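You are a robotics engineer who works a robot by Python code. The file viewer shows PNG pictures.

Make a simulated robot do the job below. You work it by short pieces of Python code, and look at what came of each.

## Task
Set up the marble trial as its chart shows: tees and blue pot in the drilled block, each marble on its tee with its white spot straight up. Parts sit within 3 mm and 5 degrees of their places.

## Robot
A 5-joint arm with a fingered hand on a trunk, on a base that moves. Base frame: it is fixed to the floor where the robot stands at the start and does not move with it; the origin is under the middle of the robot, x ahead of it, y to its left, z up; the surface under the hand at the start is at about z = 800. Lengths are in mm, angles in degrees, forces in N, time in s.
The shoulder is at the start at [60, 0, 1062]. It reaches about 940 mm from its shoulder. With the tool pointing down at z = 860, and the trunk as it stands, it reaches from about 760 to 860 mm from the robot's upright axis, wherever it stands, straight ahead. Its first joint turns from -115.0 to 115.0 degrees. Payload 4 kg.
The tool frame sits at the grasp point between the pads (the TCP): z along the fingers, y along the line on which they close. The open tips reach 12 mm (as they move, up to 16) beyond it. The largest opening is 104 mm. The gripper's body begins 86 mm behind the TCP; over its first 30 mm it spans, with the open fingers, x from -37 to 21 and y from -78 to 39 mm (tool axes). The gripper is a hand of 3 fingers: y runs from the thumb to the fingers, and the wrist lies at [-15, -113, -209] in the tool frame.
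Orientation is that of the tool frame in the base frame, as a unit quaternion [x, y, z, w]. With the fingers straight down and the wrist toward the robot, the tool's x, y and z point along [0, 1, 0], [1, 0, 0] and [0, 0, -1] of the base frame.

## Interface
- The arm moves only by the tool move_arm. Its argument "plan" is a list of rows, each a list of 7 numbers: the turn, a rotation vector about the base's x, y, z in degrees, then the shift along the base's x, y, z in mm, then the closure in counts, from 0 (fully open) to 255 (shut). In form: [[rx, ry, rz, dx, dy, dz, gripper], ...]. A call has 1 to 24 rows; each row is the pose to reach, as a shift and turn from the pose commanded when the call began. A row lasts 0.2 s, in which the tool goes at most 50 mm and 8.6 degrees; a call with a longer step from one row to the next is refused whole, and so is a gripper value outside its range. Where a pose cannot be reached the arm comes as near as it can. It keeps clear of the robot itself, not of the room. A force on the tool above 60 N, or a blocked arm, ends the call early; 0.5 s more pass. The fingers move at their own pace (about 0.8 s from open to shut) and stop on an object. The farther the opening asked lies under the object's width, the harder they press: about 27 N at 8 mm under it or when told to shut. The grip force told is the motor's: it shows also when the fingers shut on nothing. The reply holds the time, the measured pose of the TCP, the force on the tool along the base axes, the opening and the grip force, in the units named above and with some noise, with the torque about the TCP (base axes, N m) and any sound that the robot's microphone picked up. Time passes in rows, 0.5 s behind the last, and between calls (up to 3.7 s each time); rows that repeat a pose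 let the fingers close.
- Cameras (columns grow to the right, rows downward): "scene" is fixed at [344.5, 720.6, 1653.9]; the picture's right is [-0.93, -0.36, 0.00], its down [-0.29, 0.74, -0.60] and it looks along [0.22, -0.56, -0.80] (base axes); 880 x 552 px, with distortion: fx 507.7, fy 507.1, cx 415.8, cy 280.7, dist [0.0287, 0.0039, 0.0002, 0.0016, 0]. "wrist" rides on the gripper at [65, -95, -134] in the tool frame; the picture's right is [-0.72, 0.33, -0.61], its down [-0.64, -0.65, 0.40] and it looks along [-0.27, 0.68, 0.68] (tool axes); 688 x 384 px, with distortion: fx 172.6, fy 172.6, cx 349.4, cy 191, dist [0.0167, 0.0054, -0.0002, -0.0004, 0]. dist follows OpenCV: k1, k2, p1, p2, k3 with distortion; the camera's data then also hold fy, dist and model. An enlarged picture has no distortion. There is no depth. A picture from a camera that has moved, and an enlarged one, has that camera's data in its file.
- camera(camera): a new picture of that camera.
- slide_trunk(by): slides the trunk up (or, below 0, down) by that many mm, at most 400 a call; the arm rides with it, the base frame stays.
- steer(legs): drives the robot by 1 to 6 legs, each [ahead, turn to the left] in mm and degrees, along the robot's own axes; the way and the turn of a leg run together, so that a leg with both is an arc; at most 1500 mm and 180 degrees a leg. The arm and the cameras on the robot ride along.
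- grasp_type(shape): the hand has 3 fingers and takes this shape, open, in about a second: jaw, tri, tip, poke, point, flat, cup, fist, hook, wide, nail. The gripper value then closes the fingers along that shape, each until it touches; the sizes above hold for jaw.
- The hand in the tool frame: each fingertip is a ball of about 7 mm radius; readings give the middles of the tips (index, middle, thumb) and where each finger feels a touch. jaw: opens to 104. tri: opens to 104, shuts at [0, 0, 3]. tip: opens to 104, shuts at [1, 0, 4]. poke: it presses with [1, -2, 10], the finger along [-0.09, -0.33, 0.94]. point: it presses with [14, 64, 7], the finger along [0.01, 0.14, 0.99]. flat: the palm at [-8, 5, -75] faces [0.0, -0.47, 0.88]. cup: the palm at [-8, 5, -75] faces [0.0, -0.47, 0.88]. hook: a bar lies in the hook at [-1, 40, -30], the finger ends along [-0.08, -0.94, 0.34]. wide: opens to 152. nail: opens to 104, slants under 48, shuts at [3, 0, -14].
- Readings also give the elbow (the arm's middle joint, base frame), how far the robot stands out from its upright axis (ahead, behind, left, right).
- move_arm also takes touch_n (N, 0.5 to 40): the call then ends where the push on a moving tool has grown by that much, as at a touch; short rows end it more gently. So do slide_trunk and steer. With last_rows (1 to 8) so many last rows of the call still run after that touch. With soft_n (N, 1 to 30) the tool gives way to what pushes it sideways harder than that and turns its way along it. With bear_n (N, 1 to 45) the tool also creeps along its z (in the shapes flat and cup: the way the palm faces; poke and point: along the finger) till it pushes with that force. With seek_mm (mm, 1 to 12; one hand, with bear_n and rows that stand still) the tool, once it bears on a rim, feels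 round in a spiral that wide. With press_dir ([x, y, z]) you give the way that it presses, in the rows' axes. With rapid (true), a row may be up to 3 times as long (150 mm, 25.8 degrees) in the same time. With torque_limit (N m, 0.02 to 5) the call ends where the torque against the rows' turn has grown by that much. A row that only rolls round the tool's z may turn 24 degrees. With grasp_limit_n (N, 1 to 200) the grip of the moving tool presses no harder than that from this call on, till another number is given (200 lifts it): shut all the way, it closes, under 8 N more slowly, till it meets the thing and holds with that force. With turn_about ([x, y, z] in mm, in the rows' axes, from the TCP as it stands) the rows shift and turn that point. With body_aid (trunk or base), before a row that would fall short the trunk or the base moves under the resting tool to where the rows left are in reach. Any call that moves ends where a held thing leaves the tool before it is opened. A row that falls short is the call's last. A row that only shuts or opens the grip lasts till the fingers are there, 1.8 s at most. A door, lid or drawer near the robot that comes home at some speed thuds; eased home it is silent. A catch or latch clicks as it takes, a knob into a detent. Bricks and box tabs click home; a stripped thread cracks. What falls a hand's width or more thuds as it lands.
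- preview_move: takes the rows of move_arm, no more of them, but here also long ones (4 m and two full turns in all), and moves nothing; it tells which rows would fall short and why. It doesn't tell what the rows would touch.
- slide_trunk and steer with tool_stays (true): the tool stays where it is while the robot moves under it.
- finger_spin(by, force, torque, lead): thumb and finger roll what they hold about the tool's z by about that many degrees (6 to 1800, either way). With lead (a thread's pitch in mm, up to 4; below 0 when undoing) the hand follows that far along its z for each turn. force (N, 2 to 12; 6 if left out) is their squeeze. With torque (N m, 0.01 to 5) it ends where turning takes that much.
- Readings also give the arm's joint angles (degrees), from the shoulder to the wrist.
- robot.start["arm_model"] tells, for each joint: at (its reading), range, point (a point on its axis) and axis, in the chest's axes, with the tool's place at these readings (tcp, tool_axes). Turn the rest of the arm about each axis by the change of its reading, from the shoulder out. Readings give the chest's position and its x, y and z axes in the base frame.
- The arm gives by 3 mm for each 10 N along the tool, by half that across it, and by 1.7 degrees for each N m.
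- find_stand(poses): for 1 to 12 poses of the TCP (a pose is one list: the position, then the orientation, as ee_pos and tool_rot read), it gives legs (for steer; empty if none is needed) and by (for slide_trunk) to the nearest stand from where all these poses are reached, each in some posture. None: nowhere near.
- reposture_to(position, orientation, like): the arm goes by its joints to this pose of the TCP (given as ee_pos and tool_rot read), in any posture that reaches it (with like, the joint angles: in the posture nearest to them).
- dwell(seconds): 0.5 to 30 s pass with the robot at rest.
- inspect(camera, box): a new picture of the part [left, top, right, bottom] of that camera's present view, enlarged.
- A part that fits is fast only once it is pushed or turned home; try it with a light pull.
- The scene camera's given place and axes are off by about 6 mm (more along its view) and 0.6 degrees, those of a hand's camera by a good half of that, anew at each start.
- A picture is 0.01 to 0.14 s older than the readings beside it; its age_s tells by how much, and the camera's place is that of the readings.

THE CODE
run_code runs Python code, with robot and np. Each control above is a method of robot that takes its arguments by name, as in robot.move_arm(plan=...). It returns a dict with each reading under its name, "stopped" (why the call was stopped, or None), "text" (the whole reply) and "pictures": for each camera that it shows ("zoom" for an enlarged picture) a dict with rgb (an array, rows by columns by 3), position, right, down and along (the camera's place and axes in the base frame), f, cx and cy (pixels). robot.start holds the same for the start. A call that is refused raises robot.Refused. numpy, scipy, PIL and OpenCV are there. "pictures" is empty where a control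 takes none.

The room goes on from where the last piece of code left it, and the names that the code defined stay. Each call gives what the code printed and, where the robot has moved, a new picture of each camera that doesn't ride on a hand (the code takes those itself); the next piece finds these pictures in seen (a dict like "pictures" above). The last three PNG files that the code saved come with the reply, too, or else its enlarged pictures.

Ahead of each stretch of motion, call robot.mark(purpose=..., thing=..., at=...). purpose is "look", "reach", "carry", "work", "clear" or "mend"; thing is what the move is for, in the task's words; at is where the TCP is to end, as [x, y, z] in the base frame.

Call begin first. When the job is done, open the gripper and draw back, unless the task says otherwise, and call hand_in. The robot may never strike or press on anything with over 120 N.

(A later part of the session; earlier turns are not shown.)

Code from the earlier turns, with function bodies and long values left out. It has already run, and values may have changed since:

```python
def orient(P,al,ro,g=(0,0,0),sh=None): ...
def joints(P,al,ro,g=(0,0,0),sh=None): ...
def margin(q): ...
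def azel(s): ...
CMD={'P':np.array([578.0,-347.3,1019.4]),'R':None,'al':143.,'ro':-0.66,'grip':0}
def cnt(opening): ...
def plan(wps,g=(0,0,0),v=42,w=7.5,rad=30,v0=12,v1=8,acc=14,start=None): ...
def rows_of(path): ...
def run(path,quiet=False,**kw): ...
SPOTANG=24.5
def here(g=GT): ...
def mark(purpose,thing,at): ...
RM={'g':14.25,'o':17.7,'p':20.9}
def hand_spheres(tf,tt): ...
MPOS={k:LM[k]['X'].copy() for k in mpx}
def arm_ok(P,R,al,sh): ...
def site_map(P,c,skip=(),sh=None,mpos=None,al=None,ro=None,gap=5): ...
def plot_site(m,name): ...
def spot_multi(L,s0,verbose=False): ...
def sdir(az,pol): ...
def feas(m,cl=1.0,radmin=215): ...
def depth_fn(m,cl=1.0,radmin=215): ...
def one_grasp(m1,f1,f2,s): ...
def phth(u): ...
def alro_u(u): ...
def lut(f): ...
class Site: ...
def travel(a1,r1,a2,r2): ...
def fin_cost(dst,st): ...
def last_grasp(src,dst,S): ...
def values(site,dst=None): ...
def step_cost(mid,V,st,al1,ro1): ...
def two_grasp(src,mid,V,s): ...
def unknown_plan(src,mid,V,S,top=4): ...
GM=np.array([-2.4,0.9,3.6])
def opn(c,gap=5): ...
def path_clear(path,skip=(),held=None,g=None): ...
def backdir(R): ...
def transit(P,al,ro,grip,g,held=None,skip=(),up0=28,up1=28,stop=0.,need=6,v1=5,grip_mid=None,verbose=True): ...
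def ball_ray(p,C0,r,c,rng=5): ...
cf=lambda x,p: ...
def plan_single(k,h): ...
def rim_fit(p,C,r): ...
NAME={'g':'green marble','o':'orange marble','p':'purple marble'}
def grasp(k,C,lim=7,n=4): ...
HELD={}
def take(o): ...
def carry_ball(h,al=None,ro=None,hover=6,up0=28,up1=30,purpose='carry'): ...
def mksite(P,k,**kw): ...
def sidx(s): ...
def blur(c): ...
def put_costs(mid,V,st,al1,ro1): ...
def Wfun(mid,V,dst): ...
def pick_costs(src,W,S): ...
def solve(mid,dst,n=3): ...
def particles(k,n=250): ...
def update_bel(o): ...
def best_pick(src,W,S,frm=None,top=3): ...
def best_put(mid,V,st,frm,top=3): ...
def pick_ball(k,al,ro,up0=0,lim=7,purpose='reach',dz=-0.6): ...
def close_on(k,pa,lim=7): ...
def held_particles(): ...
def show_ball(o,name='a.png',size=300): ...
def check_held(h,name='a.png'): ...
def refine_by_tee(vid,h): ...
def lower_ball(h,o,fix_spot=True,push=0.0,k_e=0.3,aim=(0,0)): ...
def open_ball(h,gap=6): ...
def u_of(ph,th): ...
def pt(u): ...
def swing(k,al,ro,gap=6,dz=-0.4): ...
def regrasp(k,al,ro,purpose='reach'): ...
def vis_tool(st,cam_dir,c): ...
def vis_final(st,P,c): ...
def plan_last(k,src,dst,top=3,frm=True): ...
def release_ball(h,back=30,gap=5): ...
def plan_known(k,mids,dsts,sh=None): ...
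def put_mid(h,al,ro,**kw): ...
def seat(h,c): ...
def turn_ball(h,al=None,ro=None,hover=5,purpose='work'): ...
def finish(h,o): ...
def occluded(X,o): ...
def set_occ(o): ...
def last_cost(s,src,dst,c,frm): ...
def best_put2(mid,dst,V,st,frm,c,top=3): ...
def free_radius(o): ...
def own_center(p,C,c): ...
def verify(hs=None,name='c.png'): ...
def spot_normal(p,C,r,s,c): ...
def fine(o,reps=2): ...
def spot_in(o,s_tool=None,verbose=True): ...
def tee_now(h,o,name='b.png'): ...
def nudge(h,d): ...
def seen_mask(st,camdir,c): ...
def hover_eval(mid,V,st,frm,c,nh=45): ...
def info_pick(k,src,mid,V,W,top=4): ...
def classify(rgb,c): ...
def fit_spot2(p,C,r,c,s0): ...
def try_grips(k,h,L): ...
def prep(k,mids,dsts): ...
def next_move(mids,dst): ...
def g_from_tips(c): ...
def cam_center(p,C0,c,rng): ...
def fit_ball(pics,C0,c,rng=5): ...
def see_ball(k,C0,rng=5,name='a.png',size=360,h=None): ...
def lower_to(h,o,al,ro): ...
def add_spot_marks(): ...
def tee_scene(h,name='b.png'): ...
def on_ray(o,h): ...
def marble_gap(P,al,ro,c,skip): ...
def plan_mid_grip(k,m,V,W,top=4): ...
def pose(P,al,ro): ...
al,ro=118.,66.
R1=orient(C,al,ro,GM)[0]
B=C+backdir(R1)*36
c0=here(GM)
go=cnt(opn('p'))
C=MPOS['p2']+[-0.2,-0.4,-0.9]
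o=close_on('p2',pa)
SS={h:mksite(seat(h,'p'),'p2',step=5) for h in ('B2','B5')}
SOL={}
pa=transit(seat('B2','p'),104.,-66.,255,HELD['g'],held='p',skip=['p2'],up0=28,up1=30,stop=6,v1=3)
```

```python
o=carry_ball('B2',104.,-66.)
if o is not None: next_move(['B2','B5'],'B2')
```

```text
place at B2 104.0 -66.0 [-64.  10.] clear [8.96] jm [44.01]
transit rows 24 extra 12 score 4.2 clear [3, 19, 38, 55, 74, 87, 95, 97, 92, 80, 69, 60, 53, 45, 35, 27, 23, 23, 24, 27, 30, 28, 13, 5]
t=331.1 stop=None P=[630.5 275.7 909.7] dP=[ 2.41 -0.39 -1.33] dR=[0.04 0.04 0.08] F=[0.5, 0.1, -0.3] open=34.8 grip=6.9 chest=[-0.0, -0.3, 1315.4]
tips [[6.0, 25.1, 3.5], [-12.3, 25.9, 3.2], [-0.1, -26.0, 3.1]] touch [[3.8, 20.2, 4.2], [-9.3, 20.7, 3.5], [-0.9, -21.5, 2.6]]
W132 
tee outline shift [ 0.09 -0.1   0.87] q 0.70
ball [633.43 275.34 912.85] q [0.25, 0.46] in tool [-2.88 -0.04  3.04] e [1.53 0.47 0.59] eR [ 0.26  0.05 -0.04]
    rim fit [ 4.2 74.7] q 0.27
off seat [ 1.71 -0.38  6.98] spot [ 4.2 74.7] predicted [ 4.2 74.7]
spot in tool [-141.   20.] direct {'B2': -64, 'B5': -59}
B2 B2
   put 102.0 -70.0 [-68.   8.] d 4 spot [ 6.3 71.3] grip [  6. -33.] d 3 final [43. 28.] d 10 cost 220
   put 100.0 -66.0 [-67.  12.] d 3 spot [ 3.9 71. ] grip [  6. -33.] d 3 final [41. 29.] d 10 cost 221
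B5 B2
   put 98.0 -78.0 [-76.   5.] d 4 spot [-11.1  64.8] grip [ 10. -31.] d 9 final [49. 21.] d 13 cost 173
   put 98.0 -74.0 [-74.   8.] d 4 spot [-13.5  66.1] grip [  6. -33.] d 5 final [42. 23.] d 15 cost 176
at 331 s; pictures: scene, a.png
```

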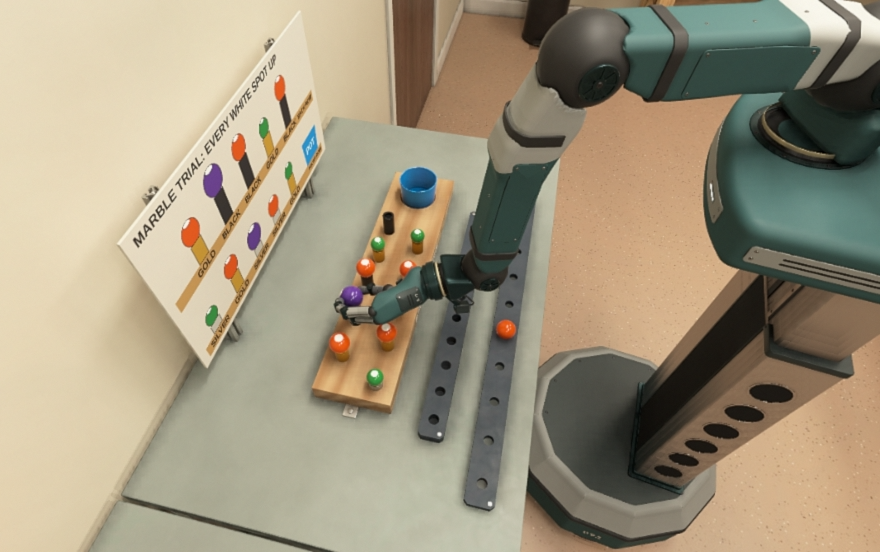

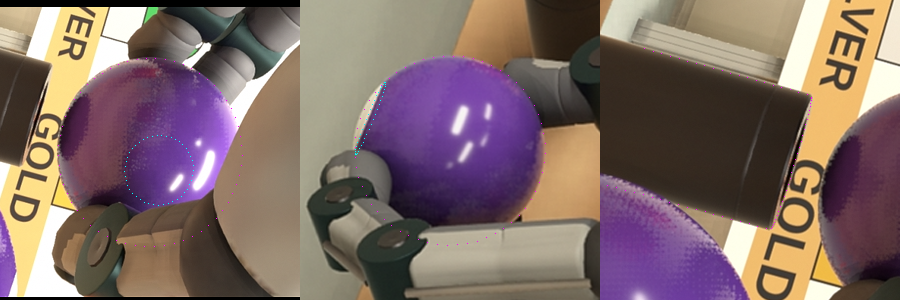

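```python
o=lower_to('B2',o,102.,-70.)
print(o['d'])
if np.linalg.norm(o['d'][:2])<1.6 and abs(o['d'][2])<1.6:
    o=open_ball('B2'); print(plan_last('p2',SS['B2'],SS['B2']))
```

```text
[ 4.8  4.2  0.9 -1.6]
t=332.2 stop=None P=[627.4 276.7 904.1] dP=[0.66 0.24 0.46] dR=[-0.09  0.2   0.09] F=[0.4, 0.2, 0.5] open=34.8 grip=7.2 chest=[-0.1, -0.3, 1315.4]
W133 
tee outline shift [-0.49  1.43  0.99] q 0.64
ball [631.09 275.64 905.85] q [0.17, 0.48] in tool [-2.08  0.02  2.43] e [ 1.41 -0.06  1.2 ] eR [0.14 0.03 0.07]
    rim fit [ 7.1 70.9] q 0.31
off seat [-0.64 -0.08 -0.01] spot [ 7.1 70.9] predicted [ 6.4 71.3]
[-0.64 -0.08 -0.01]
t=333.4 stop=None P=[627.3 276.7 904.2] dP=[0.56 0.24 0.56] dR=[-0.03  0.2  -0.  ] F=[-0.1, 0.3, -0.7] open=51.6 grip=0.0 chest=[-0.0, -0.3, 1315.4]
W134 
tee outline shift [-0.36  1.02  0.96] q 0.60
ball [631.78 275.34 905.69] q [0.21, 0.46] in tool [-2.35 -0.52  3.45] e [1.18 0.36 1.24] eR [0.14 0.06 0.07]
    rim fit [ 6.7 69.9] q 0.39
open p2 B2 off seat [ 0.05 -0.39 -0.17] spot [ 6.7 69.9] predicted [ 6.4 71.3]
   grip 174.0 38.0 [  4. -32.] d 4 -> place [27. 35.] d 11 cost 183 vis [0.4 1. ]
   grip 174.0 46.0 [  5. -33.] d 3 -> place [35. 31.] d 11 cost 186 vis [0.5 1. ]
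   grip 174.0 50.0 [  5. -33.] d 3 -> place [39. 29.] d 11 cost 189 vis [0.5 1. ]
(174.0, 38.0, np.float64(183.1991528694712))
at 333 s; pictures: scene, a.png, b.png
```

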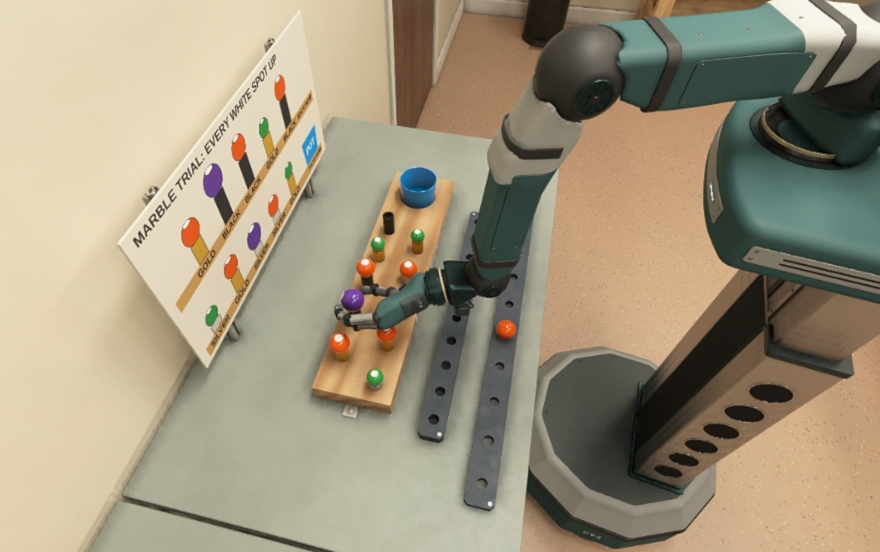

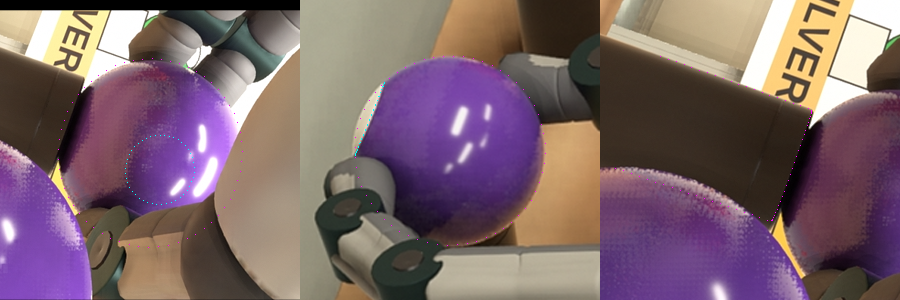

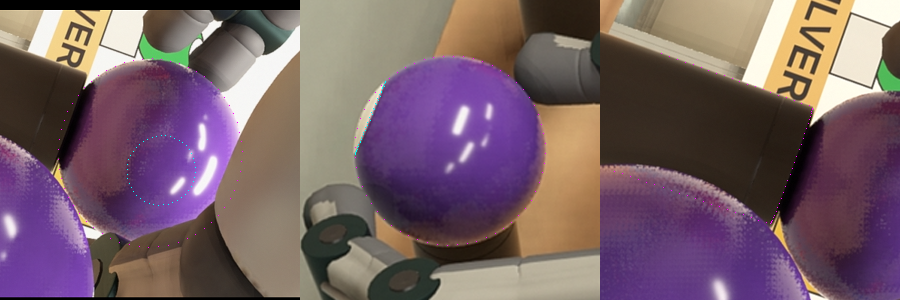

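```python
try_grips('p2','B2',[(174,38),(172,38),(170,38),(172,30),(172,20),(170,20),(170,45),(168,40)])
pa=swing('p2',172.,38.)
print([round(margin(joints(P+R@GM,a,b,GM))) for P,R,a,b,_ in pa])
```

```text
(174, 38) [  4. -32.] clear 4.8 -> final [27. 35.] clear 5.2 jm 29 [0.4 1. ]
(172, 38) [  6. -31.] clear 5.3 -> final [28. 36.] clear 4.5 jm 32 [0.4 1. ]
(170, 38) [  7. -29.] clear 5.7 -> final [29. 38.] clear 3.9 jm 36 [0.4 1. ]
(172, 30) [  5. -30.] clear 5.6 -> final [18. 39.] clear 3.3 jm 30 [0.4 1. ]
(172, 20) [  3. -29.] clear 6.0 -> final [ 5. 40.] clear 2.2 jm 28 [0.3 1. ]
(170, 20) [  4. -28.] clear 6.6 -> final [ 5. 42.] clear 1.5 jm 32 [0.3 1. ]
(170, 45) [  8. -30.] clear 5.3 -> final [37. 35.] clear 5.3 jm 37 [0.4 1. ]
(168, 40) [  9. -27.] clear 6.0 -> final [32. 39.] clear 3.6 jm 37 [0.4 1. ]
swing rows 23 back,bend (4, 0) score 2.0 [7, 9, 9, 10, 9, 9, 9, 9, 10, 11, 14, 14, 14, 13, 13, 12, 12, 11, 11, 10, 10, 9, 9] own 4.5
[45, 50, 49, 50, 52, 55, 59, 64, 69, 70, 65, 62, 58, 55, 54, 53, 53, 53, 54, 54, 55, 55, 55]
at 333 s; pictures: none, as the robot has not moved
```

```python
o=regrasp('p2',173.,41.)
print('spot',None if 's' not in o else azel(o['s']), 'final', phth(HELD['s']), alro_u(HELD['s']))
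```

```text
swing rows 23 back,bend (4, 0) score 2.0 [7, 9, 9, 9, 9, 9, 8, 9, 9, 11, 14, 14, 13, 12, 12, 12, 11, 11, 10, 10, 9, 9, 9] own 4.5
t=339.4 stop=None P=[633.8 278.1 908.7] dP=[ 0.55  0.72 -0.48] dR=[-0.03  0.11 -0.04] F=[0.6, -0.9, -0.1] open=35.2 grip=5.7 chest=[-0.0, -0.3, 1315.4]
t=340.3 stop=None P=[633.8 278.1 908.8] dP=[ 0.55  0.72 -0.38] dR=[-0.03  0.11 -0.04] F=[0.5, 0.6, 0.5] open=34.1 grip=7.3 chest=[-0.0, -0.3, 1315.4]
tips [[6.5, 23.1, 4.0], [-11.4, 23.7, 4.6], [0.0, -27.9, 3.0]] touch [[4.2, 18.2, 3.3], [-10.1, 19.2, 4.5], [-0.7, -22.2, 3.6]] meanF [0.37, -0.51, 0.23]
W135 mF5(-2.6,0.3 r6.10 q0.9) mF1(-3.2,0.5 r5.97 q1.0) mF2(-2.6,0.1 r7.30 q1.0) mB1(-2.6,0.1 r7.27 q1.0) mF4(-2.5,0.2 r7.44 q1.0) mF3(-2.7,0.1 r8.60 q1.0)
ball [630.11 276.38 906.46] q [0.42] in tool [-3.64 -1.88  3.58] e [ 1.24  1.21 -0.38] eR [-0.17 -0.03 -0.08]
    rim fit [ 5.3 68.7] q 0.48 | ellipse cam0 [ 6.2 68.3] used 0.77 view 64
spot [ 6.1 68.3] final [29. 33.] (array([104.95]), array([25.06]))
at 340 s; pictures: scene, a.png
```

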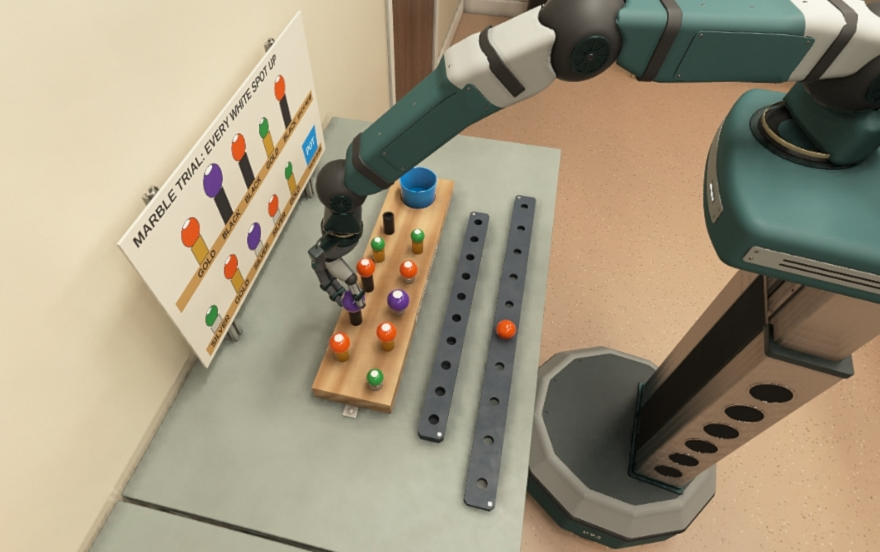

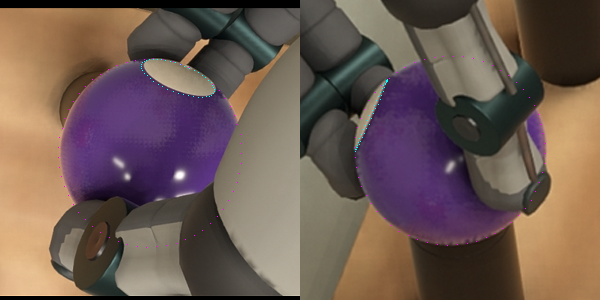

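```python
o=finish('B2',turn_ball('B2'))
```

```text
turn at B2 104.94800143552494 25.058518540052642 [29. 33.] clear [5.91] jm [45.31]
turn rows 13 (8, 0) score 2.5 [2, 5, 6, 7, 7, 7, 7, 7, 7, 7, 5, 5, 4]
t=343.3 stop=None P=[629.8 276.7 914.9] dP=[ 0.16  0.07 -0.1 ] dR=[-0.12  0.    0.07] F=[-0.3, 0.3, -0.8] open=33.8 grip=6.9 chest=[-0.0, -0.2, 1315.5]
W136 mF1(-0.0,2.0 r5.98 q1.0) mF2(-0.0,0.8 r7.27 q1.0) mB1(0.5,1.2 r7.47 q1.0) mF3(0.4,0.2 r8.58 q0.7) mB3(0.9,0.3 r7.49 q0.6)
ball [631.37 275.1  909.08] q [0.28, 0.68] in tool [-4.76 -1.8   4.12] e [0.04 0.66 0.02] eR [-0.17 -0.05 -0.05]
    rim fit [-40.6   0.2] q 0.83 | ellipse cam0 [149.5   1.1] used 0.92 view 64 | ellipse cam1 [131.1   0.7] used 0.73 view 36
off seat [-0.36 -0.62  3.21] spot [149.2   1. ] predicted [105.3   0.2]
t=343.8 stop=None P=[630.3 278.7 910.3] dP=[ 0.33  1.33 -0.98] dR=[-0.19 -0.03  0.05] F=[0.7, -0.1, -0.3] open=33.8 grip=7.1 chest=[-0.0, -0.3, 1315.4]
W137 mF1(-0.5,0.3 r5.92 q1.0) mF2(-1.0,-0.2 r7.19 q1.0) mB1(-1.2,-0.4 r7.40 q1.0) mF3(-1.1,0.3 r8.50 q0.7) mB3(-1.5,0.7 r7.47 q0.6)
ball [632.61 276.24 906.14] q [0.28, 0.54] in tool [-4.78 -1.75  4.18] e [0.96 0.98 0.87] eR [-0.13 -0.18 -0.06]
    rim fit [-30.7   1.2] q 0.81 | ellipse cam0 [-164.5    0.2] used 0.97 view 64 | ellipse cam1 [-15.3   0.5] used 0.74 view 37
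off seat [0.88 0.52 0.27] spot [-148.5    0.1] predicted [-161.6    0.1]
CHECK seat
at 344 s; pictures: scene, a.png
```

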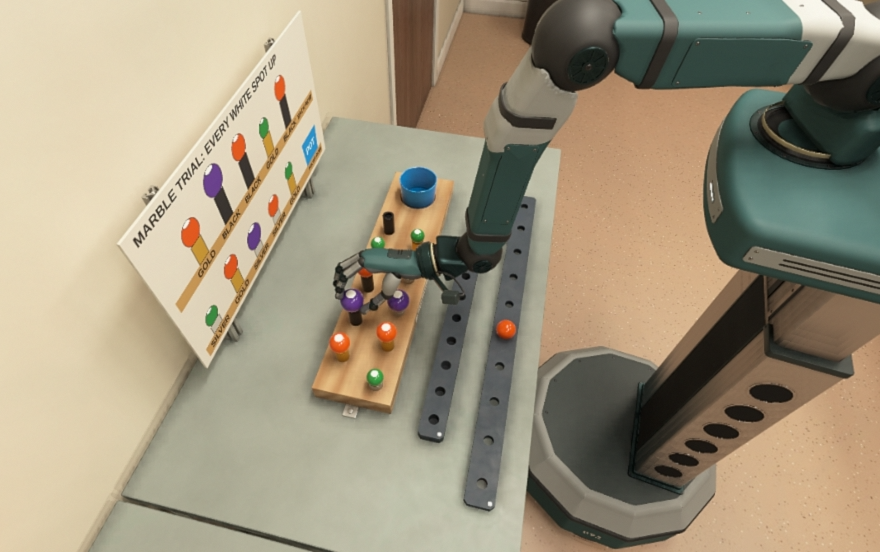

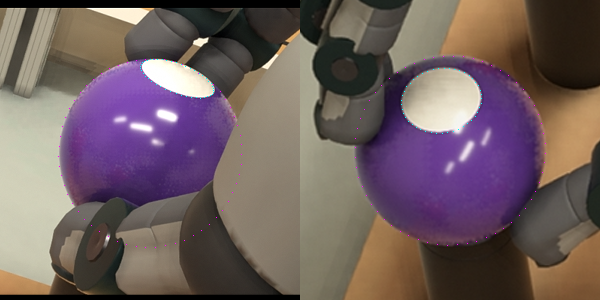

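```python
o=nudge('B2',np.array([-0.7,-0.6,-0.3]))
if 's' in o and azel(o['s'])[1]<2.2 and np.linalg.norm(o['d'][:2])<0.65 and abs(o['d'][2])<0.9:
    o=release_ball('B2')
```

```text
t=344.3 stop=None P=[629.7 276.9 910.9] dP=[ 0.43  0.13 -0.08] dR=[-0.11 -0.1   0.07] F=[0.1, 0.0, 1.2] open=33.8 grip=7.0 chest=[-0.2, -0.4, 1315.5]
W138 mF1(1.0,1.6 r5.98 q1.0) mF2(0.8,0.6 r7.23 q1.0) mB1(1.1,0.9 r7.46 q1.0) mF4(1.3,0.4 r7.41 q0.7) mF3(1.3,0.3 r8.60 q0.7)
ball [631.78 275.77 905.72] q [0.27, 0.53] in tool [-4.86 -1.48  4.12] e [0.6  1.21 0.59] eR [-0.09 -0.27 -0.06]
    rim fit [-37.2   1.1] q 0.80 | ellipse cam0 [-144.8    0.4] used 0.91 view 64 | ellipse cam1 [-6.4  0.1] used 0.72 view 36
off seat [ 0.05  0.04 -0.14] spot [-139.4    0.4] predicted [-159.9    0.2]
clear [ 8.9  8.9 11.5 19.3 25.8]
t=346.3 stop=None P=[613.  272.5 935.1] dP=[-0.55  1.23 -0.84] dR=[-0.09  0.09  0.2 ] F=[0.1, -0.7, 0.5] open=50.1 grip=0.1 chest=[-0.2, -0.4, 1315.4]
W139 mF1(0.5,1.0 r5.96 q1.0) mF2(0.3,-0.1 r7.26 q1.0) mB1(0.7,0.2 r7.44 q1.0) mF4(0.0,-0.5 r7.37 q0.7) mF3(0.2,-0.3 r8.49 q0.8)
ball [631.62 275.66 905.79] q [0.43, 0.81] in tool [-13.62   0.18  31.11] e [-0.1   1.07 -1.64] eR [-0.1  -0.11  0.05]
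    rim fit [-61.1   1.7] q 0.96 | ellipse cam0 [-128.1    0.6] used 0.98 view 60 | ellipse cam1 [-86.5   0.6] used 0.96 view 37
RESULT p2 B2 off seat [-0.1  -0.06 -0.07] spot [-117.1    0.6]
at 346 s; pictures: scene, a.png
```

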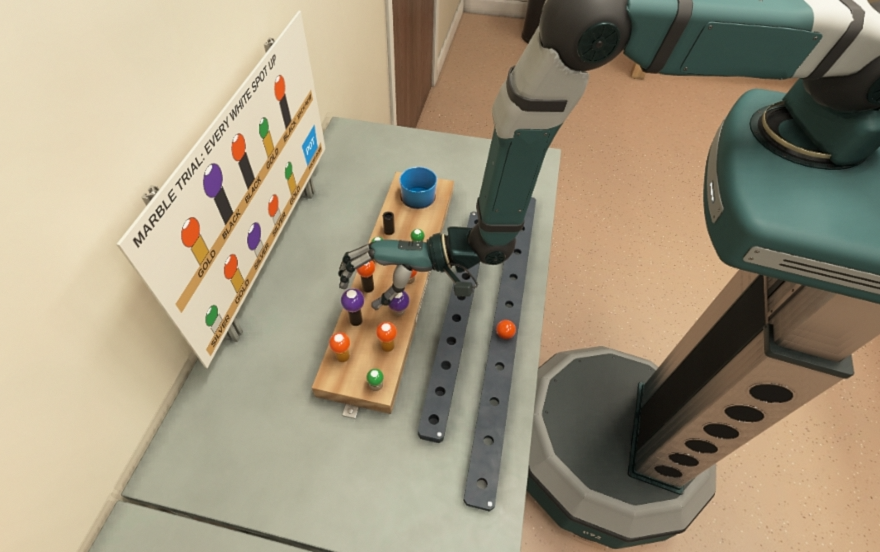

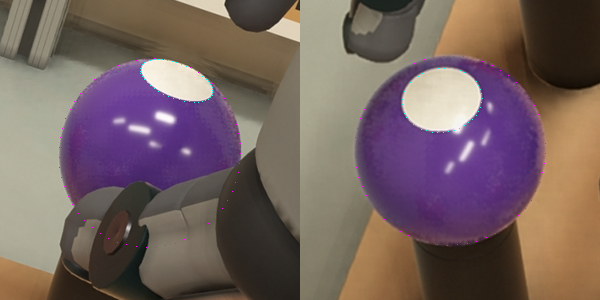

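```python
add_spot_marks()
print(MPOS['o3'], len(particles('o3')), azel(particles('o3').mean(0)), np.linalg.norm(particles('o3').mean(0)))
SS={'B5':mksite(seat('B5','o'),'o3',step=5)}
SOL={('B5','B5'):solve(SS['B5'],SS['B5'])}
src=Site(site_map(MPOS['o3'],'o',skip=['o3']),radmin=90,step=5)
print(info_pick('o3',src,SS['B5'],*SOL['B5','B5'],top=8))
```

```text
B2 [ 0.08 -0.29] 8.57 8.65 0.96
[364.51 188.69 827.65] 250 [-94.5 168.2] 0.6712780951543247
   pick 110.0 -70.0 [-62.   3.] d 3 cost 543 seen 0.46 then hover 98.0 78.0 [76.  5.] seen 0.84
   pick 116.0 -66.0 [-55.   2.] d 3 cost 565 seen 0.44 then hover 98.0 78.0 [76.  5.] seen 0.78
   pick 120.0 -58.0 [-47.   4.] d 5 cost 581 seen 0.40 then hover 98.0 78.0 [76.  5.] seen 0.72
   pick 112.0 58.0 [53. 10.] d 7 cost 586 seen 0.01 then hover 104.0 -70.0 [-67.   7.] seen 0.45
   pick 112.0 66.0 [58.  4.] d 3 cost 596 seen 0.02 then hover 98.0 -66.0 [-69.  14.] seen 0.48
   pick 124.0 -54.0 [-42.   3.] d 6 cost 599 seen 0.36 then hover 98.0 78.0 [76.  5.] seen 0.66
   pick 120.0 50.0 [42.  8.] d 10 cost 605 seen 0.01 then hover 104.0 -70.0 [-67.   7.] seen 0.37
   pick 132.0 -42.0 [-30.   2.] d 9 cost 605 seen 0.28 then hover 170.0 -6.0 [ -1. -27.] seen 0.28
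(110.0, -70.0)
at 346 s; pictures: 1959_zoom.png
```

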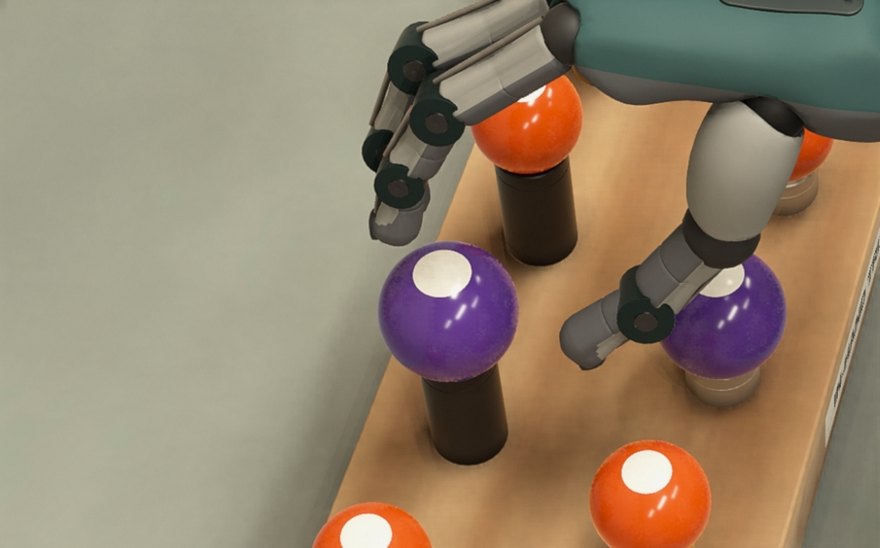

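```python
for al,ro in [(110,-70),(112,-68),(114,-66),(116,-66)]:
    m=site_map(MPOS['o3'],'o',skip=['o3'],al=al,ro=ro); print(al,ro,phth(m['u'][0]),'cl',m['cl'],'jm',m['jm'],'rad',m['rad'])
    pa=transit(MPOS['o3']+[-0.2,0,-0.8],float(al),float(ro),cnt(opn('o')),GM,skip=['o3'],up0=0,up1=36,v1=3)
    if pa: print([round(margin(joints(P+R@GM,a,b,GM))) for P,R,a,b,_ in pa], np.round(joints(pa[-1][0]+pa[-1][1]@GM,al,ro,GM)))
pa=transit(MPOS['o3']+[-0.2,0,-0.8],112.,-68.,cnt(opn('o')),GM,skip=['o3'],up0=0,up1=36,v1=3)
print(robot.preview_move(plan=rows_of(pa[:24]))['text'])
```

```text
110 -70 [-62.   3.] cl [1.75] jm [6.76] rad [140.94]
transit rows 17 extra 0 score 2.1 clear [13, 12, 14, 14, 21, 30, 34, 43, 46, 44, 45, 44, 41, 38, 27, 9, 1]
[43, 41, 38, 35, 33, 30, 27, 24, 21, 18, 15, 12, 9, 6, 5, 6, 7] [ -37.   98.  120. -108.  -70.]
112 -68 [-59.   3.] cl [1.97] jm [9.13] rad [145.19]
transit rows 17 extra 0 score 2.3 clear [13, 12, 14, 14, 21, 30, 33, 43, 47, 44, 45, 44, 41, 39, 27, 9, 1]
[43, 41, 38, 35, 32, 30, 28, 26, 23, 20, 17, 14, 11, 8, 7, 8, 9] [ -36.   96.  122. -106.  -68.]
114 -66 [-57.   3.] cl [2.19] jm [11.61] rad [149.75]
transit rows 17 extra 0 score 2.5 clear [13, 12, 14, 14, 21, 29, 32, 42, 47, 45, 46, 45, 42, 39, 27, 9, 2]
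[43, 41, 38, 35, 32, 30, 27, 25, 23, 22, 19, 16, 13, 11, 10, 11, 12] [ -36.   95.  123. -103.  -66.]
116 -66 [-55.   2.] cl [1.77] jm [14.14] rad [154.11]
transit rows 17 extra 0 score 1.9 clear [13, 12, 14, 15, 22, 29, 32, 42, 48, 45, 47, 45, 42, 40, 26, 9, 1]
[43, 41, 38, 35, 32, 30, 27, 25, 23, 21, 20, 19, 16, 14, 12, 14, 14] [ -36.   93.  124. -101.  -66.]
transit rows 17 extra 0 score 2.3 clear [13, 12, 14, 14, 21, 30, 33, 43, 47, 44, 45, 44, 41, 39, 27, 9, 1]
every row is in reach
fingertips at the last pose, as now bent (base frame): [[364.0, 221.0, 821.0], [372.0, 220.0, 836.0], [359.0, 156.0, 823.0]]
at 346 s; pictures: scene
```

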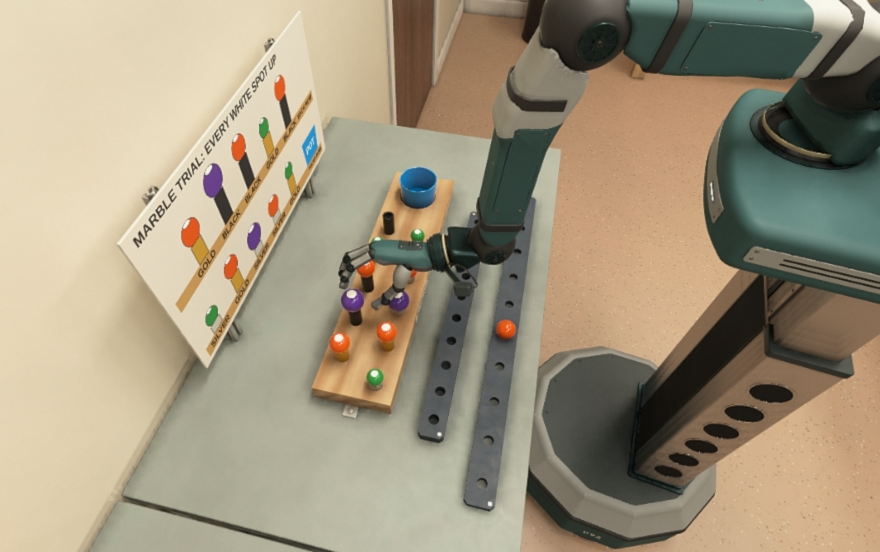

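```python
C=MPOS['o3']+[-0.2,0,-0.6]; al,ro=112.,-66.
print(site_map(MPOS['o3'],'o',skip=['o3'],al=al,ro=ro)['cl'])
R1=orient(C,al,ro,GM)[0]; go=cnt(opn('o')); c0=here(GM); B=C+backdir(R1)*36
M1=c0+(B-c0)*0.15; M1[2]=c0[2]+14
M2=c0+(B-c0)*0.6; M2[2]=c0[2]-8
pa=plan([(M1,CMD['al']+1,CMD['ro']-12,CMD['grip']),(M2,109.,-36.,go),(B,al,ro,go),(C,al,ro,go)],g=GM,rad=28,v0=12,v1=3,acc=10)
cl=path_clear(pa,['o3']); print(len(pa),np.round(cl).astype(int).tolist(),[round(margin(joints(P+R@GM,a,b,GM))) for P,R,a,b,_ in pa])
t=(opn('o')+14.5)/2; S=hand_spheres(t,t); own=[round(float((np.linalg.norm(P+S[:,:3]@R.T-MPOS['o3'],axis=1)-S[:,3]).min()-RM['o']),1) for P,R,_,_,_ in pa[-6:]]; print('own',own)
if cl[:-2].min()>8 and cl.min()>1 and min(own)>2:
    mark('reach',NAME['o'],C); o=close_on('o3',pa)
    print('spot',None if 's' not in o else azel(o['s']))
    next_move(['B5'],'B5')
```

```text
[2.61]
17 [16, 21, 31, 33, 37, 45, 55, 62, 70, 80, 72, 67, 54, 44, 26, 10, 2] [42, 38, 34, 31, 29, 26, 24, 22, 20, 19, 18, 15, 11, 8, 7, 8, 9]
own [42.2, 25.9, 18.1, 9.7, 3.6, 3.8]
t=351.6 stop=None P=[360.2 188.4 826.8] dP=[ 0.29  0.09 -0.04] dR=[-0.04  0.08  0.08] F=[-0.2, 0.5, 1.3] open=28.3 grip=7.3 chest=[-0.1, -0.3, 1315.4]
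tips [[5.3, 20.9, 3.9], [-11.2, 21.6, 4.9], [-0.2, -23.2, 3.0]] touch [[3.6, 15.5, 4.7], [-8.9, 16.7, 4.1], [-1.5, -18.8, 2.4]] meanF [0.24, 0.29, 0.35]
W140 
   rays miss by 0.6
ball [364.44 188.66 828.75] q [0.38, 0.71] in tool [-2.14  0.51  2.75] e [1.03 0.28 1.5 ] eR [ 0.17 -0.2  -0.04]
belief o3 925 mean [  3.2 145. ] conc 0.82
spot None
  hover B5 98.0 78.0 [76.  5.] d 6 cost 606 seen 0.79
  hover B5 104.0 78.0 [72.  1.] d 9 cost 612 seen 0.74
  hover B5 96.0 70.0 [73. 12.] d 5 cost 614 seen 0.77
at 352 s; pictures: scene, a.png
```

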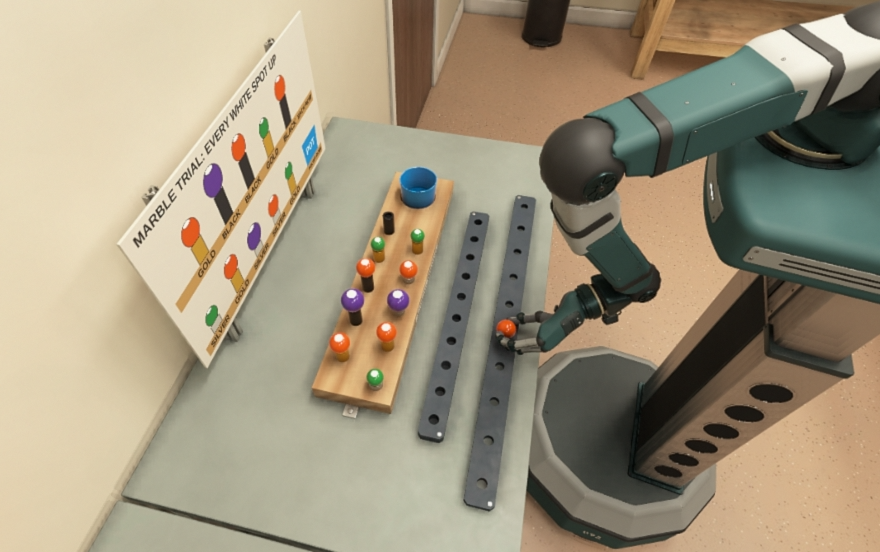

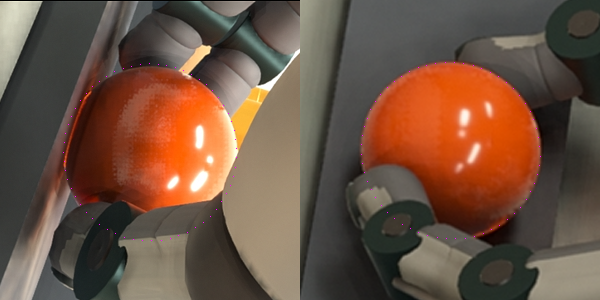

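```python
pa=transit(seat('B5','o'),99.,77.,255,HELD['g'],held='o',skip=['o3'],up0=28,up1=30,stop=6,v1=3)
mg=[round(margin(joints(P+R@GM,a,b,GM))) for P,R,a,b,_ in pa]; print(mg)
if min(mg)>3:
    o=carry_ball('B5',99.,77.)
    if o is not None: next_move(['B5'],'B5')
```

```text
transit rows 25 extra 12 score 4.1 clear [3, 19, 38, 54, 71, 85, 94, 94, 92, 87, 77, 68, 60, 54, 42, 31, 24, 21, 21, 23, 26, 29, 28, 14, 5]
[9, 8, 9, 10, 11, 11, 11, 12, 13, 15, 17, 18, 20, 21, 22, 23, 24, 25, 27, 28, 29, 30, 31, 32, 32]
place at B5 99.0 77.0 [75.  5.] clear [7.32] jm [31.89]
transit rows 25 extra 12 score 4.1 clear [3, 19, 38, 54, 71, 85, 94, 94, 92, 87, 77, 68, 60, 54, 42, 31, 24, 21, 21, 23, 26, 29, 28, 14, 5]
t=356.9 stop=None P=[659.7  44.4 920.5] dP=[0.93 2.02 0.77] dR=[-0.3  -0.33  0.12] F=[0.0, -0.2, 0.8] open=28.9 grip=6.6 chest=[-0.1, -0.4, 1315.5]
t=357.4 stop=None P=[657.1  44.2 911.4] dP=[-1.69  1.83  0.16] dR=[ 0.23 -0.14  0.13] F=[0.0, -0.8, -0.6] open=29.1 grip=6.7 chest=[0.1, -0.4, 1315.4]
tips [[5.8, 20.1, 3.3], [-11.0, 20.6, 3.6], [0.0, -24.3, 2.8]] touch [[3.8, 16.0, 3.1], [-9.7, 16.0, 4.3], [0.4, -18.1, 2.7]]
W141 mF5(1.0,0.5 r5.93 q0.9) mB4(1.4,0.4 r6.07 q1.0) mB3(1.8,1.0 r7.45 q0.8)
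ball [659.52  45.45 907.8 ] q [0.61, 0.65] in tool [-2.38 -0.75  2.52] e [-0.36  1.54 -0.44] eR [0.18 0.   0.1 ]
belief o3 151 mean [ 21.7 107.4] conc 0.94
off seat [-1.37  2.33  5.29] spot None predicted None
  hover B5 98.0 78.0 [76.  5.] d 6 cost 745 seen 0.00
  hover B5 104.0 78.0 [72.  1.] d 9 cost 749 seen 0.00
  hover B5 96.0 70.0 [73. 12.] d 5 cost 752 seen 0.00
at 357 s; pictures: scene, a.png
```

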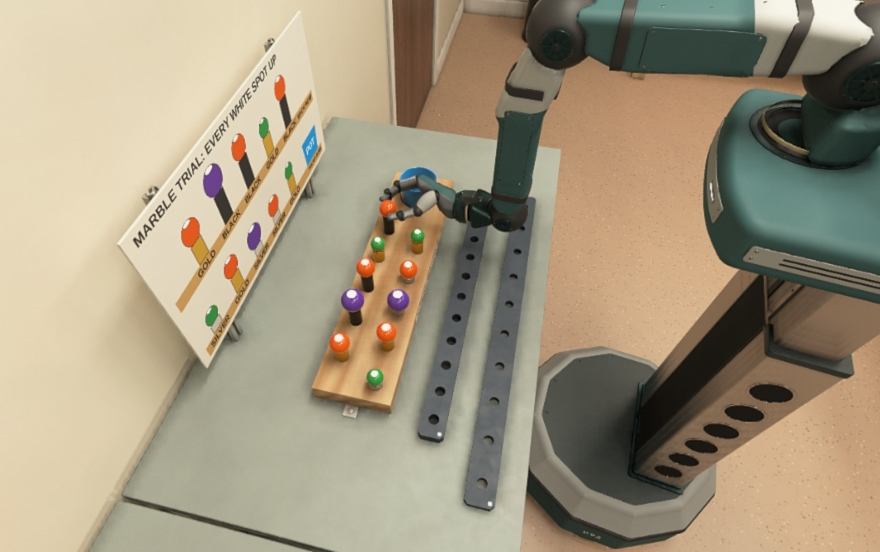

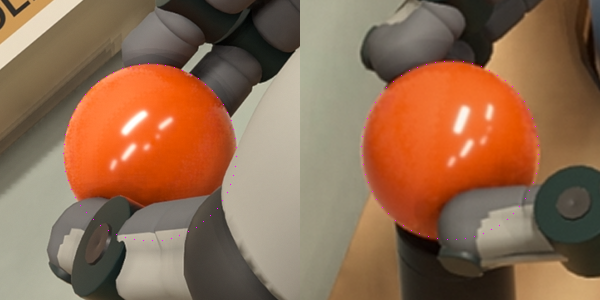

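```python
S=particles('o3'); A=np.array([azel(s) for s in S]); print(len(S)); H,xe,ye=np.histogram2d(A[:,0],A[:,1],bins=[np.arange(-180,181,15),np.arange(0,181,10)])
for i in range(H.shape[0]):
    if H[i].sum(): print(xe[i],H[i].astype(int).tolist())
st=held_particles(); best_put(SS['B5'],SOL['B5','B5'][0],st,(CMD['al'],CMD['ro']),5)
```

```text
151
-15 [0, 0, 0, 0, 0, 0, 0, 5, 0, 0, 0, 0, 0, 0, 0, 0, 0, 0]
0 [0, 0, 0, 0, 0, 0, 0, 3, 17, 15, 8, 0, 0, 0, 0, 0, 0, 0]
15 [0, 0, 0, 0, 0, 0, 0, 0, 0, 7, 24, 17, 8, 0, 0, 0, 0, 0]
30 [0, 0, 0, 0, 0, 0, 0, 0, 0, 0, 3, 16, 18, 3, 0, 0, 0, 0]
45 [0, 0, 0, 0, 0, 0, 0, 0, 0, 0, 0, 0, 7, 0, 0, 0, 0, 0]
   put 98.0 78.0 [76.  5.] cost 745 d 6 spot then [ 21.6 106.2]
   put 98.0 74.0 [74.  8.] cost 748 d 6 spot then [ 21.  107.6]
   put 104.0 78.0 [72.  1.] cost 749 d 9 spot then [ 22.4 111.8]
   put 96.0 78.0 [78.  6.] cost 750 d 4 spot then [ 21.4 104.3]
   put 96.0 74.0 [75.  9.] cost 752 d 4 spot then [ 20.8 105.7]
at 357 s; pictures: none, as the robot has not moved
```

```python
o=lower_ball('B5',o,fix_spot=False)
if np.linalg.norm(o['d'][:2])<1.6 and abs(o['d'][2])<1.6:
    o=open_ball('B5'); plan_mid_grip('o3',SS['B5'],*SOL['B5','B5'],top=6)
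```

```text
t=358.2 stop=None P=[660.7  41.4 905.4] dP=[0.77 1.05 0.31] dR=[ 0.14 -0.2   0.06] F=[-0.1, -0.2, 1.4] open=29.5 grip=6.7 chest=[-0.1, -0.4, 1315.5]
W142 mF5(0.2,1.7 r5.90 q0.9) mB4(0.2,1.3 r6.04 q1.0) mB3(-0.1,0.8 r7.53 q0.7)
ball [661.49  42.65 902.42] q [0.61, 0.64] in tool [-2.25 -0.56  2.64] e [0.23 0.81 0.23] eR [ 0.15 -0.06 -0.04]
belief o3 149 mean [ 21.5 107.6] conc 0.94
off seat [ 0.61 -0.47 -0.09] spot None predicted None
t=359.2 stop=None P=[659.7  41.4 904.5] dP=[-0.23  1.05 -0.59] dR=[ 0.11 -0.12  0.08] F=[-0.1, 0.6, -0.2] open=44.0 grip=0.0 chest=[-0.0, -0.4, 1315.4]
W143 mF5(0.7,0.6 r5.90 q0.9) mB4(0.7,0.5 r6.07 q1.0) mB3(0.4,0.4 r7.50 q0.7)
ball [661.11  42.72 902.32] q [0.86, 0.64] in tool [-1.11 -0.59  2.13] e [ 0.09  0.9  -1.1 ] eR [0.19 0.07 0.04]
belief o3 148 mean [ 21.6 107.8] conc 0.94
open o3 B5 off seat [ 0.22 -0.41 -0.19] spot None predicted None
grip 174.0 38.0 [  4. -32.] d 3 put 104.0 54.0 [56. 18.] d 12 spot [ 8.7 37.8] cost 445 direct 0.03
grip 170.0 46.0 [  8. -30.] d 4 put 104.0 58.0 [59. 15.] d 13 spot [14.3 42.3] cost 447 direct 0.01
grip 170.0 38.0 [  7. -29.] d 5 put 104.0 58.0 [59. 15.] d 13 spot [ 3.3 41.2] cost 448 direct 0.01
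grip 166.0 34.0 [  9. -25.] d 9 put 104.0 50.0 [53. 21.] d 12 spot [ 8.9 45.3] cost 449 direct 0.00
grip 166.0 46.0 [ 11. -27.] d 5 put 104.0 58.0 [59. 15.] d 13 spot [13.9 46.1] cost 450 direct 0.00
grip 166.0 38.0 [ 10. -26.] d 7 put 104.0 54.0 [56. 18.] d 12 spot [ 9.  45.3] cost 450 direct 0.00
at 359 s; pictures: scene, a.png, b.png
```

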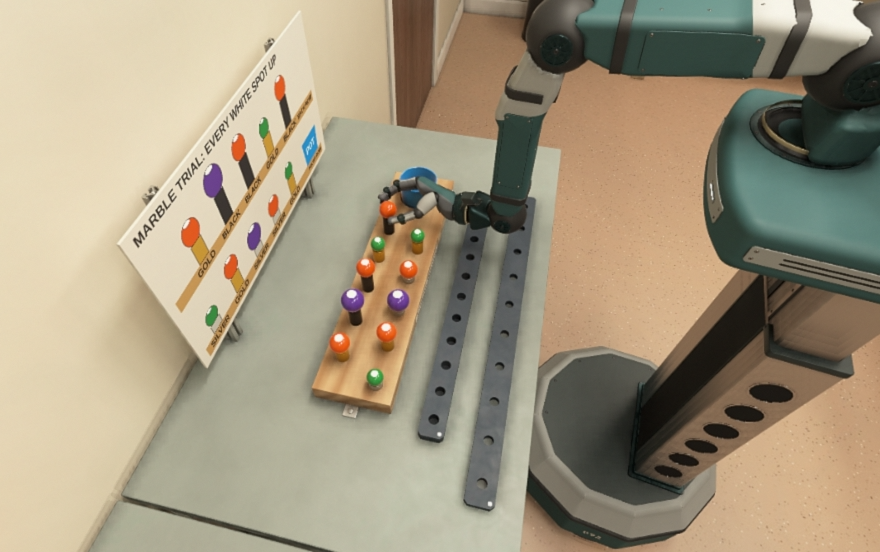

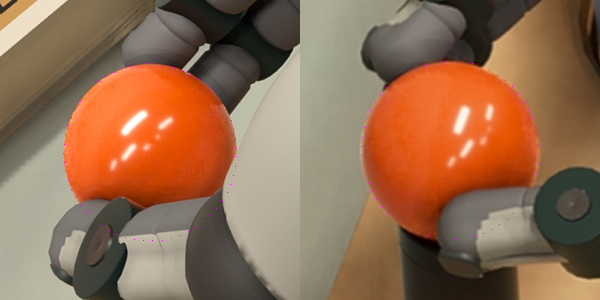

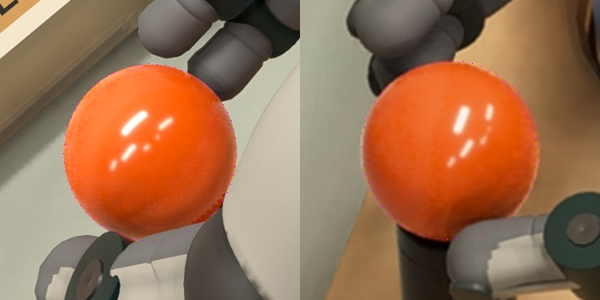

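```python
m=site_map(MPOS['o3'],'o',skip=['o3'],al=170.,ro=40.); print(m['cl'],m['jm'])
o=regrasp('o3',170.,40.)
print('spot',None if 's' not in o else azel(o['s']))
next_move(['B5'],'B5')
```

```text
[2.37] [46.88]
swing rows 14 back,bend (28, 12) score 0.2 [11, 20, 27, 33, 36, 36, 35, 35, 33, 28, 20, 13, 8, 7] own 2.7
t=363.8 stop=None P=[664.   45.  906.4] dP=[1.31 0.93 0.46] dR=[ 0.   -0.27  0.14] F=[0.6, 0.0, 0.0] open=29.3 grip=5.5 chest=[-0.0, -0.4, 1315.4]
tips [[5.8, 20.4, 4.3], [-10.9, 22.0, 3.0], [-0.2, -24.1, 3.1]] touch [[4.3, 15.5, 4.2], [-9.1, 17.2, 5.1], [-1.0, -18.5, 3.4]] meanF [-0.15, -0.15, -0.18]
W144 mF5(-1.6,0.5 r5.94 q1.0) mB4(-1.5,0.4 r5.93 q1.0) mF4(-1.4,0.3 r7.32 q1.0) mB3(-1.4,0.3 r7.27 q1.0)
ball [660.1   43.89 902.54] q [0.54, 0.58] in tool [-3.47 -0.04  4.39] e [0.98 0.84 0.78] eR [-0.06 -0.24  0.18]
belief o3 120 mean [ 25.5 112.9] conc 0.97
spot None
  hover B5 104.0 58.0 [59. 15.] d 13 cost 401 seen 1.00
  hover B5 104.0 54.0 [56. 18.] d 12 cost 401 seen 1.00
  hover B5 98.0 66.0 [69. 14.] d 7 cost 407 seen 1.00
at 364 s; pictures: scene, a.png
```

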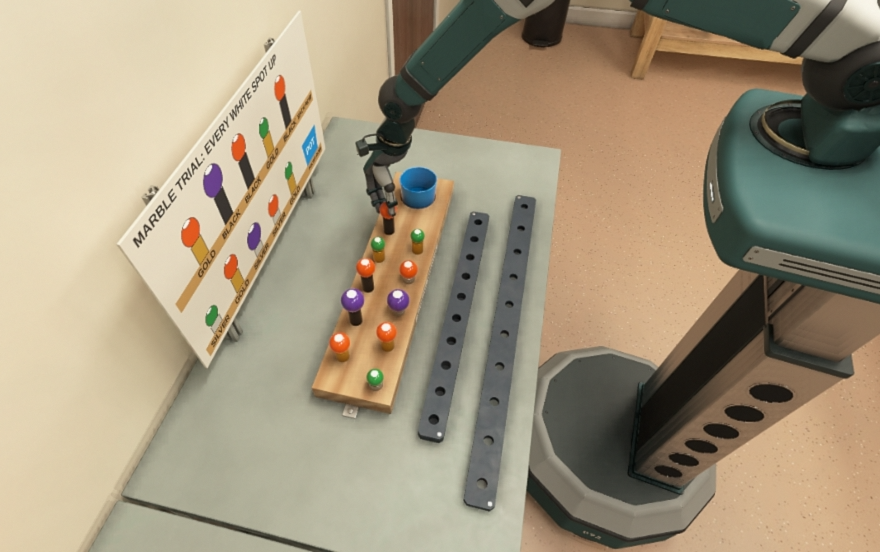

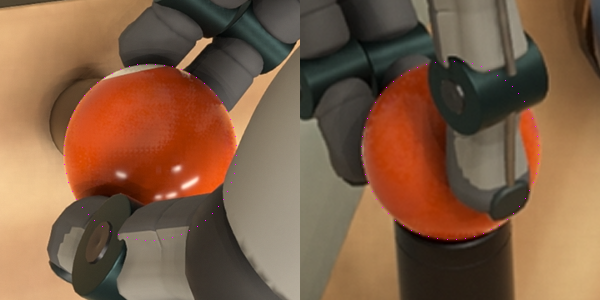

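```python
p=o['pics'][0]; print(p['rgb'].shape)
from PIL import Image
Image.fromarray(p['rgb']).resize((1000,int(1000*p['rgb'].shape[0]/p['rgb'].shape[1]))).save('c.png')
```

```text
(382, 688, 3)
at 364 s; pictures: c.png
```

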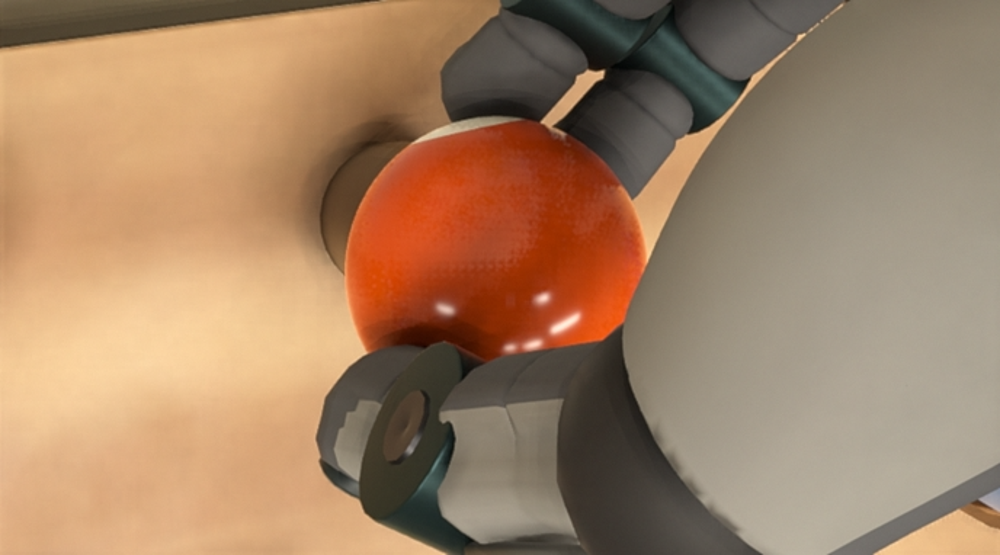

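```python
from scipy.optimize import least_squares
px=np.array([(420,142),(440,137),(470,130),(500,124),(520,121)])*0.688
D=np.array([p['along']+p['right']*(u-p['cx'])/p['f']+p['down']*(v-p['cy'])/p['f'] for u,v in px]); D/=np.linalg.norm(D,axis=1)[:,None]
oc=o['C']-p['position']; b=D@oc; disc=np.maximum(b*b-(oc@oc-RM['o']**2),0); N=(D*(b-np.sqrt(disc))[:,None]-oc); N/=np.linalg.norm(N,axis=1)[:,None]
print([azel(n) for n in N],SPOTANG)
def sv(a): az,el=np.radians(a); return np.array([np.sin(el)*np.cos(az),np.sin(el)*np.sin(az),np.cos(el)])
res=least_squares(lambda a:np.degrees(np.arccos(N@sv(a)))-SPOTANG,[15,105]); print(res.x,res.fun)
s=sv(res.x); s2=spot_in(o,o['R'].T@s); print(None if s2 is None else azel(s2),o.get('sq'))
o['s']=s; show_ball(o)
HELD['s']=o['R'].T@s
next_move(['B5'],'B5')
```

```text
[array([32.7, 83.4]), array([26.4, 76. ]), array([15.4, 71.1]), array([ 2.8, 71.4]), array([-6.5, 75.6])] 24.5
[10.24 94.5 ] [ 0.54 -0.   -0.51 -0.27  0.69]
None None
spot in tool [76. 41.] direct {'B5': -19}
B5 B5
   put 116.0 46.0 [42. 14.] d 22 spot [ 5.8 40.7] grip [ 26. -15.] d 11 final [56. 13.] d 16 cost 66
   put 112.0 50.0 [47. 15.] d 19 spot [-0.3 36.6] grip [ 31. -14.] d 10 final [56. 13.] d 16 cost 66
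at 364 s; pictures: a.png
```

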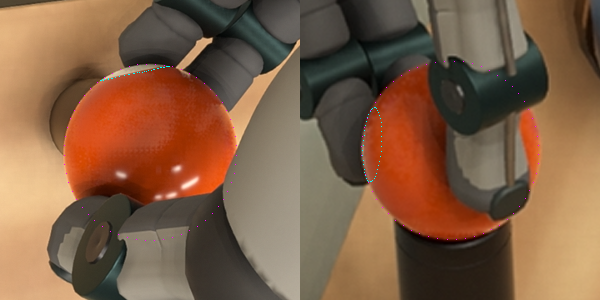

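```python
a2,r2=alro_u(HELD['s']); m=site_map(seat('B5','o'),'o',skip=['o3'],al=a2,ro=r2); print(a2,r2,m['cl'],m['jm'])
for al,ro in [(116,46),(112,50),(110,52),(106,54),(104,56)]:
    m=site_map(seat('B5','o'),'o',skip=['o3'],al=al,ro=ro); print(al,ro,m['cl'],azel(m['R'][0]@HELD['s']))
```

```text
[75.41] [49.41] [-3.17] [11.22]
116 46 [9.98] [ 5.8 40.7]
112 50 [9.74] [-0.3 36.6]
110 52 [9.67] [-3.8 34.7]
106 54 [9.11] [-8.1 30.9]
104 56 [9.09] [-12.6  29.3]
at 364 s; pictures: none, as the robot has not moved
```

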